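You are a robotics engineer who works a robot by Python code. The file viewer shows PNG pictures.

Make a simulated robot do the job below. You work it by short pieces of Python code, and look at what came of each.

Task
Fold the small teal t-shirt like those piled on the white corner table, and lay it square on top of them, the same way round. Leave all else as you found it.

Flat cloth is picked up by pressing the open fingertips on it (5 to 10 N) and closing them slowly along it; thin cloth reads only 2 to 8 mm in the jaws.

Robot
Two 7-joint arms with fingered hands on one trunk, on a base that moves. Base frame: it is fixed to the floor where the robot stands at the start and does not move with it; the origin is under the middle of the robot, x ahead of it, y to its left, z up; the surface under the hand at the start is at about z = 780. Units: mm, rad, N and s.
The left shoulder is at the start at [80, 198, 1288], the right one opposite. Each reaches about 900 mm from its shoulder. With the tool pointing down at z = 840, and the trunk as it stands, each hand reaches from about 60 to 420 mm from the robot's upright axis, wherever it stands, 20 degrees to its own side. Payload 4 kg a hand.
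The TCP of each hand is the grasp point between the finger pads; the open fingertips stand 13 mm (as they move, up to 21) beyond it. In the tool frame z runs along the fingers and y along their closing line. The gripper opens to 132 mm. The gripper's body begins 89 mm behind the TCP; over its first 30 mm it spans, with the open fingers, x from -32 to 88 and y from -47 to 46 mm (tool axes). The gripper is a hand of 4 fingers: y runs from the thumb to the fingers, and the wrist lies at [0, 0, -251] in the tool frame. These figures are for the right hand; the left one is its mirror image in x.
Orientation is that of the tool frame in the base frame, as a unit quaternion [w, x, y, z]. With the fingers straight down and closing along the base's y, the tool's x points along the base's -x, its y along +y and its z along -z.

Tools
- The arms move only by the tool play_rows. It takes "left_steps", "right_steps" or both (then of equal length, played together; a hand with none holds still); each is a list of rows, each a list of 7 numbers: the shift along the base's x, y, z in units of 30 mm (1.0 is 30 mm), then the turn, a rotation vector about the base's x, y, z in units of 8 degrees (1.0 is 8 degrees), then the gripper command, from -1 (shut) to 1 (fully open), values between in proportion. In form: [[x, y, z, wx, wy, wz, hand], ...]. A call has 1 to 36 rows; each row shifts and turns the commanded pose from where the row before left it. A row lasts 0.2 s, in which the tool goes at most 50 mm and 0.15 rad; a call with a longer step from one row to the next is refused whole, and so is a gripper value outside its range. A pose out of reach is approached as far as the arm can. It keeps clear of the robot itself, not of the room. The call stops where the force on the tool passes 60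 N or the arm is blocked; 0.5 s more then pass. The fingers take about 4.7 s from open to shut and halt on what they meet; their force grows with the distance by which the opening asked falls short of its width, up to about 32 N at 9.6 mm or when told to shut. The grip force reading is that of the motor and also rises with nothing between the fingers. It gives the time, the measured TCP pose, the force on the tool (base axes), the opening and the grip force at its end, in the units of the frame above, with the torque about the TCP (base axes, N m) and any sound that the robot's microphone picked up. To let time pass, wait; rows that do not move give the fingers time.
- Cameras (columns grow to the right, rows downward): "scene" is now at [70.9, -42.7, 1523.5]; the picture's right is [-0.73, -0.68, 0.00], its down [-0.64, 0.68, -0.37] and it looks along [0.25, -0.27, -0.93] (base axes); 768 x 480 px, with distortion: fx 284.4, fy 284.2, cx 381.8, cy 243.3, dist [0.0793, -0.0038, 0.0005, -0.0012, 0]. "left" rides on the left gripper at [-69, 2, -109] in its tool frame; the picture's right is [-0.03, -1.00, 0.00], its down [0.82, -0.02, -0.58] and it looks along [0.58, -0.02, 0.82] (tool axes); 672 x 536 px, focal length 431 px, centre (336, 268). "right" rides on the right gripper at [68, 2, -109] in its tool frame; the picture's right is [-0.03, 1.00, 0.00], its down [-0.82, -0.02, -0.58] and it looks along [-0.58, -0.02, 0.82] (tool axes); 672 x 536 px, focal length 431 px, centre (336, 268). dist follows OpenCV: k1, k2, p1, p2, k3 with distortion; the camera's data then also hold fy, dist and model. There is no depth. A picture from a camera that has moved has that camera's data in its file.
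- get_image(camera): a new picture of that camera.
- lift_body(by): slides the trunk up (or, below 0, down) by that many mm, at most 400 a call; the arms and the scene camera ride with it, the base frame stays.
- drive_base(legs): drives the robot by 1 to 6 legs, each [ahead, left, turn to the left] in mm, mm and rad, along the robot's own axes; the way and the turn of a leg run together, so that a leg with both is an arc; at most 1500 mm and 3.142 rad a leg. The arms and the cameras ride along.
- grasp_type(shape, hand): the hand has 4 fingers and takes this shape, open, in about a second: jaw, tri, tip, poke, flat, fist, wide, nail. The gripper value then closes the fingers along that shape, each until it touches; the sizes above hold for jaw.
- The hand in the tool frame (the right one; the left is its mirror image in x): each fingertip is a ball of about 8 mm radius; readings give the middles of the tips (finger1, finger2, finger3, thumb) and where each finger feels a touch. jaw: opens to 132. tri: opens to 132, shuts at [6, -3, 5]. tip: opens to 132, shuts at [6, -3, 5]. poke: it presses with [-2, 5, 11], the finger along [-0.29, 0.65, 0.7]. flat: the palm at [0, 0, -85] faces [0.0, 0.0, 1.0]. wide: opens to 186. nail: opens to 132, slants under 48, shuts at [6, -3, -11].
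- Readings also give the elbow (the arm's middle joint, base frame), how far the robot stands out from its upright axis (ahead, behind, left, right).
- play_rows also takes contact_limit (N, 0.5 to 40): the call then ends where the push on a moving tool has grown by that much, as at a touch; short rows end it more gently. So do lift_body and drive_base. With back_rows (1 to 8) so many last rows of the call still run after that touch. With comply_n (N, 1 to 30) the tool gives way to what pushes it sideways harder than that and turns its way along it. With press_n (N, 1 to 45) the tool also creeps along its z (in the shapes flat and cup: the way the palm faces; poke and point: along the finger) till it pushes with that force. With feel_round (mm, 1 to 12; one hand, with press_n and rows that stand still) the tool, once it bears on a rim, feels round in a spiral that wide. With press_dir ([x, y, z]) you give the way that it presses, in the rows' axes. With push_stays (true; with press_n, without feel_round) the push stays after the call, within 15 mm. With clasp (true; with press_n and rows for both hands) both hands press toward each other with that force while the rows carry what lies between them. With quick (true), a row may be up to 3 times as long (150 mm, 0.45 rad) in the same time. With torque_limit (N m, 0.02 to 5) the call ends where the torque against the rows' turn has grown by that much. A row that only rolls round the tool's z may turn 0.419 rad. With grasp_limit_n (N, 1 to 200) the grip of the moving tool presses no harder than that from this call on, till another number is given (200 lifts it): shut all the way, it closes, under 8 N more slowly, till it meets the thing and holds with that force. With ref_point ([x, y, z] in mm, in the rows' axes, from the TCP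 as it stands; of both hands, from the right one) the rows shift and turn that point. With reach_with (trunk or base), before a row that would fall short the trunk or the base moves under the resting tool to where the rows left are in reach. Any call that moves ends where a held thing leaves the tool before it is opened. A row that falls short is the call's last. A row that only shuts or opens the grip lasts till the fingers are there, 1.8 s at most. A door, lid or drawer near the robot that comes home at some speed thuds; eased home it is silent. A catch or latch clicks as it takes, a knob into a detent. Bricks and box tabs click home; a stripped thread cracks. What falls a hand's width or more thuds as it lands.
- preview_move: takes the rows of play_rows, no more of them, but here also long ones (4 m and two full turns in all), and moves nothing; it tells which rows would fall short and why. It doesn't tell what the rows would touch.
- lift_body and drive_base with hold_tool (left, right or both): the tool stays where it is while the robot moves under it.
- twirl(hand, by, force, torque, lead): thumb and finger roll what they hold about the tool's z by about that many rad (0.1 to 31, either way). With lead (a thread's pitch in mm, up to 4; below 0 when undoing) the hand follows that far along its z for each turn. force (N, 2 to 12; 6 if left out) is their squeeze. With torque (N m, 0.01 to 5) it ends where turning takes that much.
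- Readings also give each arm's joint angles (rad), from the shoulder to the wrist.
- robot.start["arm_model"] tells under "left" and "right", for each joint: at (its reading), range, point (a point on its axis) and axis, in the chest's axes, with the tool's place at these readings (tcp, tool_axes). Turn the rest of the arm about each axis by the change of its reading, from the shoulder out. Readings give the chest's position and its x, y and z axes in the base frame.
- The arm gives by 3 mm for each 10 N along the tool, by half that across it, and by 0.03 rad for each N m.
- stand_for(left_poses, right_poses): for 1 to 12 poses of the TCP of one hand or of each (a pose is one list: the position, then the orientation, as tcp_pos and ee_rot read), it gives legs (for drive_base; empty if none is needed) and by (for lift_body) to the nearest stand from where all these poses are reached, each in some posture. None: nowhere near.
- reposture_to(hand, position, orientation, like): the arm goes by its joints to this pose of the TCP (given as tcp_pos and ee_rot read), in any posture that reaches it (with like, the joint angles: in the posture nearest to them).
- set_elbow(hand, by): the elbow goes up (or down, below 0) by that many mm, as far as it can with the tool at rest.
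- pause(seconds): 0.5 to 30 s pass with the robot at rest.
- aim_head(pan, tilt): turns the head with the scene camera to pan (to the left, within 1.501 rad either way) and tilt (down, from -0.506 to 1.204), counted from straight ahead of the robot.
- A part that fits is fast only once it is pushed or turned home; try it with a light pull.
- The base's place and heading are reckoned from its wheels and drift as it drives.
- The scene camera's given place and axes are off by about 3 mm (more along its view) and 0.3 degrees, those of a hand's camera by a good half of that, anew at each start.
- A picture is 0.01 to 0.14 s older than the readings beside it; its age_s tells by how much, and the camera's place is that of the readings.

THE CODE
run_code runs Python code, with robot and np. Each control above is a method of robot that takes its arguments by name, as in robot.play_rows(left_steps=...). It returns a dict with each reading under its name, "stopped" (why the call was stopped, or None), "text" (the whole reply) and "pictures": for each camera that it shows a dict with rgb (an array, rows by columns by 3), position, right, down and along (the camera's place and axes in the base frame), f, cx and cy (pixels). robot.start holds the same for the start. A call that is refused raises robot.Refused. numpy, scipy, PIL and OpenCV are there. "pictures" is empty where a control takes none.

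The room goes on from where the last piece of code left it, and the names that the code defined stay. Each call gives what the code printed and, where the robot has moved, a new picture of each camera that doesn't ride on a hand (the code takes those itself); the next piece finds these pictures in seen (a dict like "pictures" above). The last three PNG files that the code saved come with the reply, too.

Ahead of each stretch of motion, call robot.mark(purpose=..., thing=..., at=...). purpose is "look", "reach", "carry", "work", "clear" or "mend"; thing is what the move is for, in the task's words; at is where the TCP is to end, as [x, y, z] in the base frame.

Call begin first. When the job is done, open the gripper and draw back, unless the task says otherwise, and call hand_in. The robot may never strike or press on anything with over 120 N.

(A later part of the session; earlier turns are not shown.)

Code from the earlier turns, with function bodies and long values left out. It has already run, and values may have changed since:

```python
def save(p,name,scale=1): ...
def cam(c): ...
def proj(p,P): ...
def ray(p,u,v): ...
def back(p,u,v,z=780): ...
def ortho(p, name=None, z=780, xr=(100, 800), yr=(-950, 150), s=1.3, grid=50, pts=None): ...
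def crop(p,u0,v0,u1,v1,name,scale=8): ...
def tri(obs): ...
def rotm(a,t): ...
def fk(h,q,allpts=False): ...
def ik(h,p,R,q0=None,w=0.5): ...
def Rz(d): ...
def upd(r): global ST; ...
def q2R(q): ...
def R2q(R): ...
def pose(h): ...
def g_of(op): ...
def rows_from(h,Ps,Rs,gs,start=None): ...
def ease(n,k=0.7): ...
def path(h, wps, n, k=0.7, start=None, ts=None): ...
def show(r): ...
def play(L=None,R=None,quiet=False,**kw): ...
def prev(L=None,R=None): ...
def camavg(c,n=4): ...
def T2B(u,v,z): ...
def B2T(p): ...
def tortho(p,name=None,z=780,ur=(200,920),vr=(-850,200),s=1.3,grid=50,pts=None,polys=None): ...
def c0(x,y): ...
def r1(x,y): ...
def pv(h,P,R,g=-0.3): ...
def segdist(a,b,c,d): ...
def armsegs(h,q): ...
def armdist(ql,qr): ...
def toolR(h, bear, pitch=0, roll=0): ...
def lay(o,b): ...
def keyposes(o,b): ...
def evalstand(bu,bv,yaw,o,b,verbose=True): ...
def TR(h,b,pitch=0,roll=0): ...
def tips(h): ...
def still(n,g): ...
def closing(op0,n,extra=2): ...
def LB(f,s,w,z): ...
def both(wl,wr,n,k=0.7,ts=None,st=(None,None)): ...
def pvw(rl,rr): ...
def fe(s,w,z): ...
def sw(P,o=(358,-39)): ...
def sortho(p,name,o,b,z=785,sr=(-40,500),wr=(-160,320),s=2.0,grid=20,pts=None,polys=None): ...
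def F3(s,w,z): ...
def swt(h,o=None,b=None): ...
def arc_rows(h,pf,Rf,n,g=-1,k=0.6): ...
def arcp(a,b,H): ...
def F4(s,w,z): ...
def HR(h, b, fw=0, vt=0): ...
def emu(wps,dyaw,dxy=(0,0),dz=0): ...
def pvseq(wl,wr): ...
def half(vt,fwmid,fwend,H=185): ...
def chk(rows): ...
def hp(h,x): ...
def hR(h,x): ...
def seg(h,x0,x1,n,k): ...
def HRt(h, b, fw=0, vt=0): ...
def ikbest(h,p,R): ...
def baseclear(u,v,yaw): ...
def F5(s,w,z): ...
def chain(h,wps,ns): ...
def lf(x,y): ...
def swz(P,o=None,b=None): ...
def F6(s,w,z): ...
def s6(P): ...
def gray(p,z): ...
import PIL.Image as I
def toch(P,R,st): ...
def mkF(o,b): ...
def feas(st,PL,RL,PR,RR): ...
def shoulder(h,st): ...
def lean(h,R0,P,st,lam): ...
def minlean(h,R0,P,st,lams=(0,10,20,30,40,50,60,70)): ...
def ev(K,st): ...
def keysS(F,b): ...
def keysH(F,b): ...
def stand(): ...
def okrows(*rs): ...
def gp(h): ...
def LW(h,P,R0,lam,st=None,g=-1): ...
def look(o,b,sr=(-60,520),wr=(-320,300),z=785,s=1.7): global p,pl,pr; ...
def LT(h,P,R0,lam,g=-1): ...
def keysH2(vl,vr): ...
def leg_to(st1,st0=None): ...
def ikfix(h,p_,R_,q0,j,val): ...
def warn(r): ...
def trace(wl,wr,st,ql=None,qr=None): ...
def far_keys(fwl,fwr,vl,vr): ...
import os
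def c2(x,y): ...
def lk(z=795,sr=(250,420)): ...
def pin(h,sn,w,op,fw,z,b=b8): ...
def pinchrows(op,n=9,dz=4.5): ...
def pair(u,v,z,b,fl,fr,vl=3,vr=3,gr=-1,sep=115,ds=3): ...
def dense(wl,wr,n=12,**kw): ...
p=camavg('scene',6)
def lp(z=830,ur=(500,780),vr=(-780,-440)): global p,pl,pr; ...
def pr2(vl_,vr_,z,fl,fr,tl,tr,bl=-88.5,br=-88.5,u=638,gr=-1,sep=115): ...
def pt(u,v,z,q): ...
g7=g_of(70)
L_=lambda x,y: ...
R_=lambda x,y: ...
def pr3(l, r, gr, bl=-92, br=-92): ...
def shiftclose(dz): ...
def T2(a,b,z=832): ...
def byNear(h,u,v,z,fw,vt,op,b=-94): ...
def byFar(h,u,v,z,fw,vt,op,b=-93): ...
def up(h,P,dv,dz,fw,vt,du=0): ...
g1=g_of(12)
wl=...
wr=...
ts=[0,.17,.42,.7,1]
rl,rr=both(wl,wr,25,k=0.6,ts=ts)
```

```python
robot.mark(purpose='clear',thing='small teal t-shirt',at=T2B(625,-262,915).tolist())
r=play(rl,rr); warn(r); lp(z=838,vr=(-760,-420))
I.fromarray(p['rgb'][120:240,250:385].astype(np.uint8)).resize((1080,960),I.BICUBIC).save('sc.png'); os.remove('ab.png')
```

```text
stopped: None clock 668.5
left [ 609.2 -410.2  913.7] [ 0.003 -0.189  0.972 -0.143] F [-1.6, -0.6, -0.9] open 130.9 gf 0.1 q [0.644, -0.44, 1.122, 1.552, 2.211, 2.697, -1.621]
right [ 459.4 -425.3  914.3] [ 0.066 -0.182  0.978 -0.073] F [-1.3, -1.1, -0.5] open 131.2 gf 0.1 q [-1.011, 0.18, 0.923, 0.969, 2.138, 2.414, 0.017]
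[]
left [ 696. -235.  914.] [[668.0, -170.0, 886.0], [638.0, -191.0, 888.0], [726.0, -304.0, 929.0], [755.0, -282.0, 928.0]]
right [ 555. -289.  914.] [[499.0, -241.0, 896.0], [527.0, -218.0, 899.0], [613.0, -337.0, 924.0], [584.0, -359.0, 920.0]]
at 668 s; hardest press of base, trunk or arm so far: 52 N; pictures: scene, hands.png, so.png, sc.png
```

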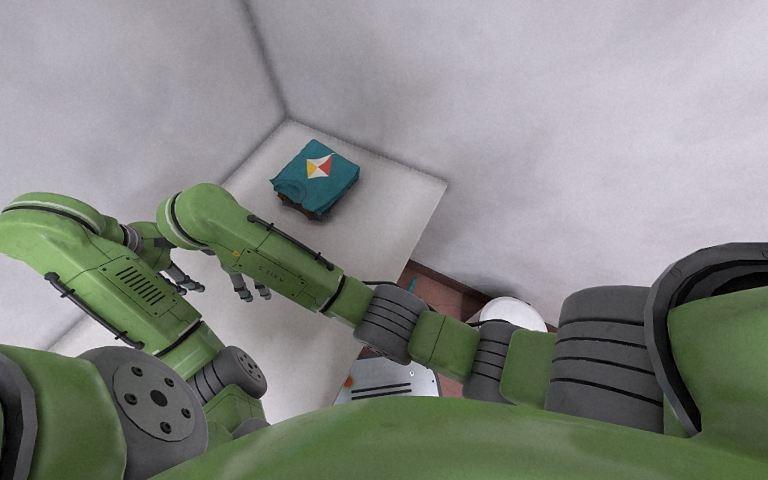

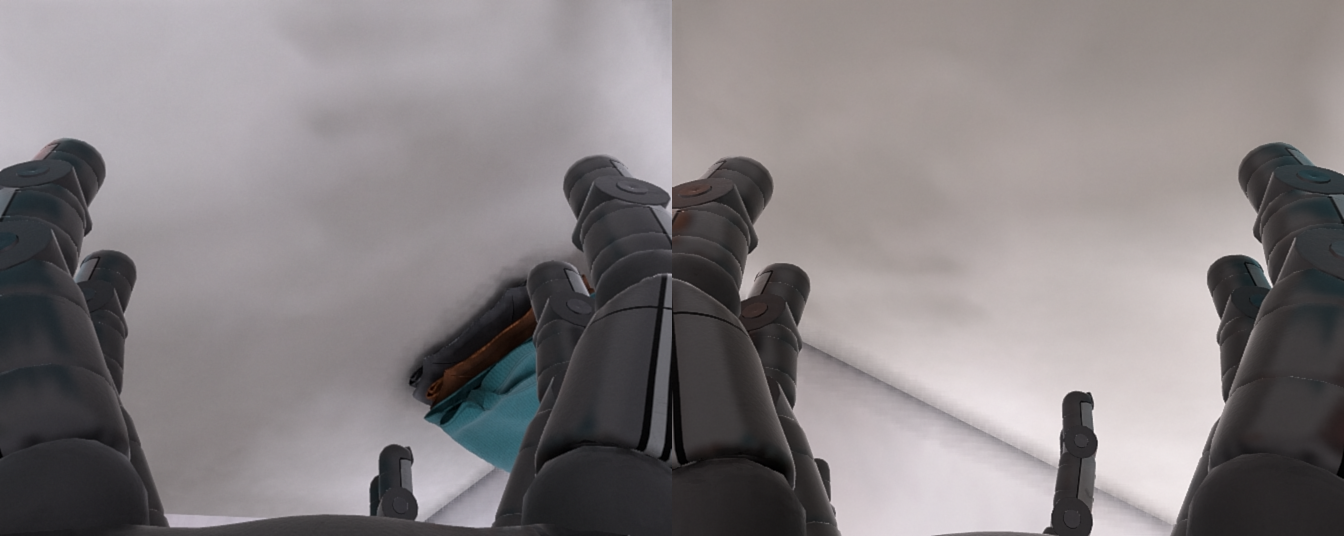

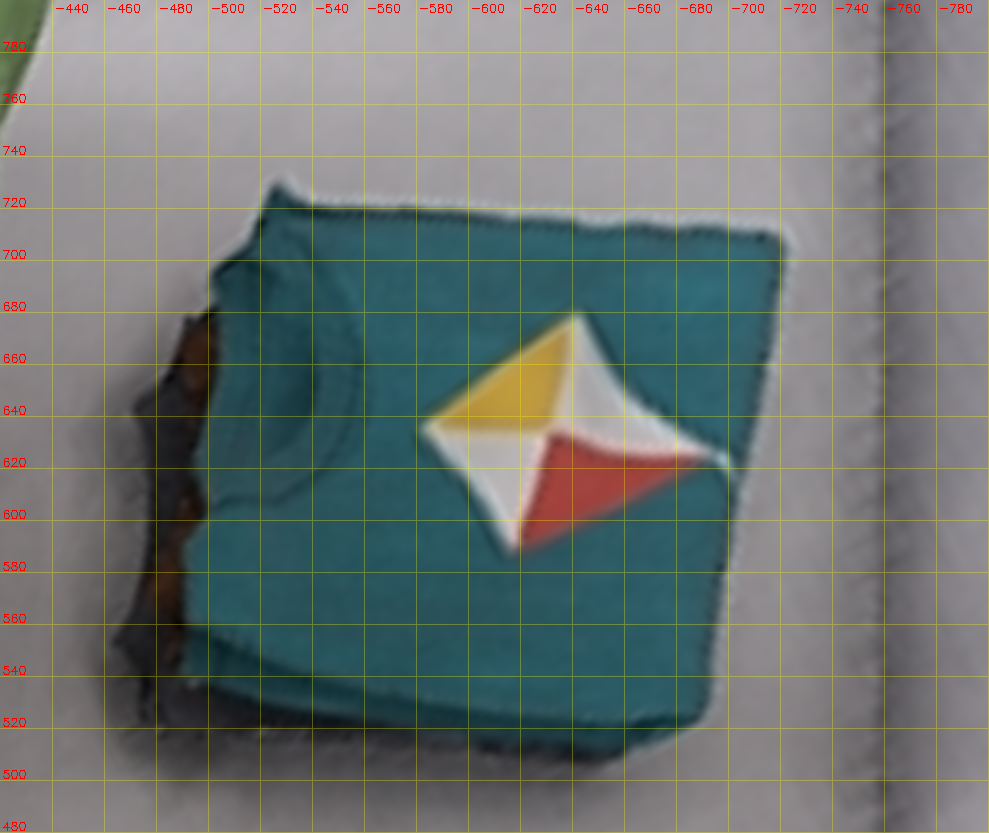

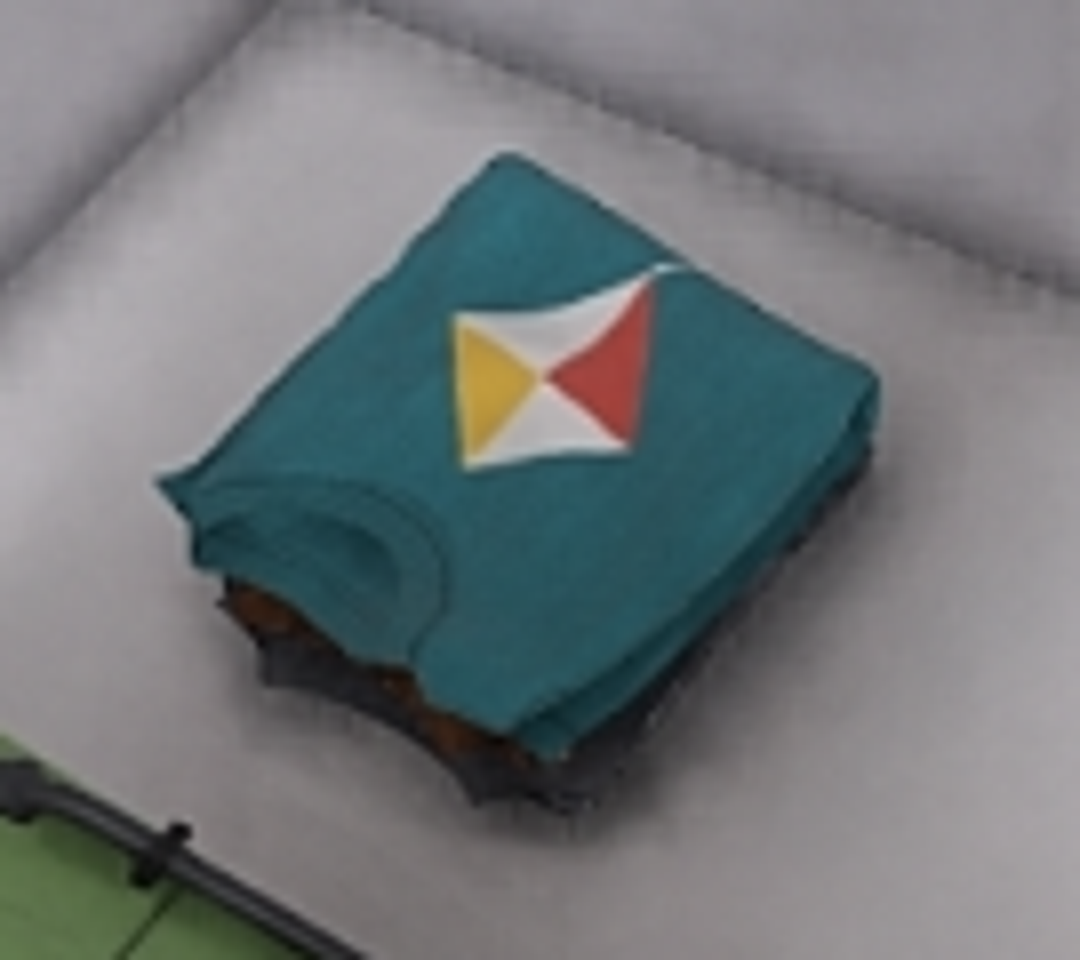

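Request:
hand_in()

```text
Handed in.
```

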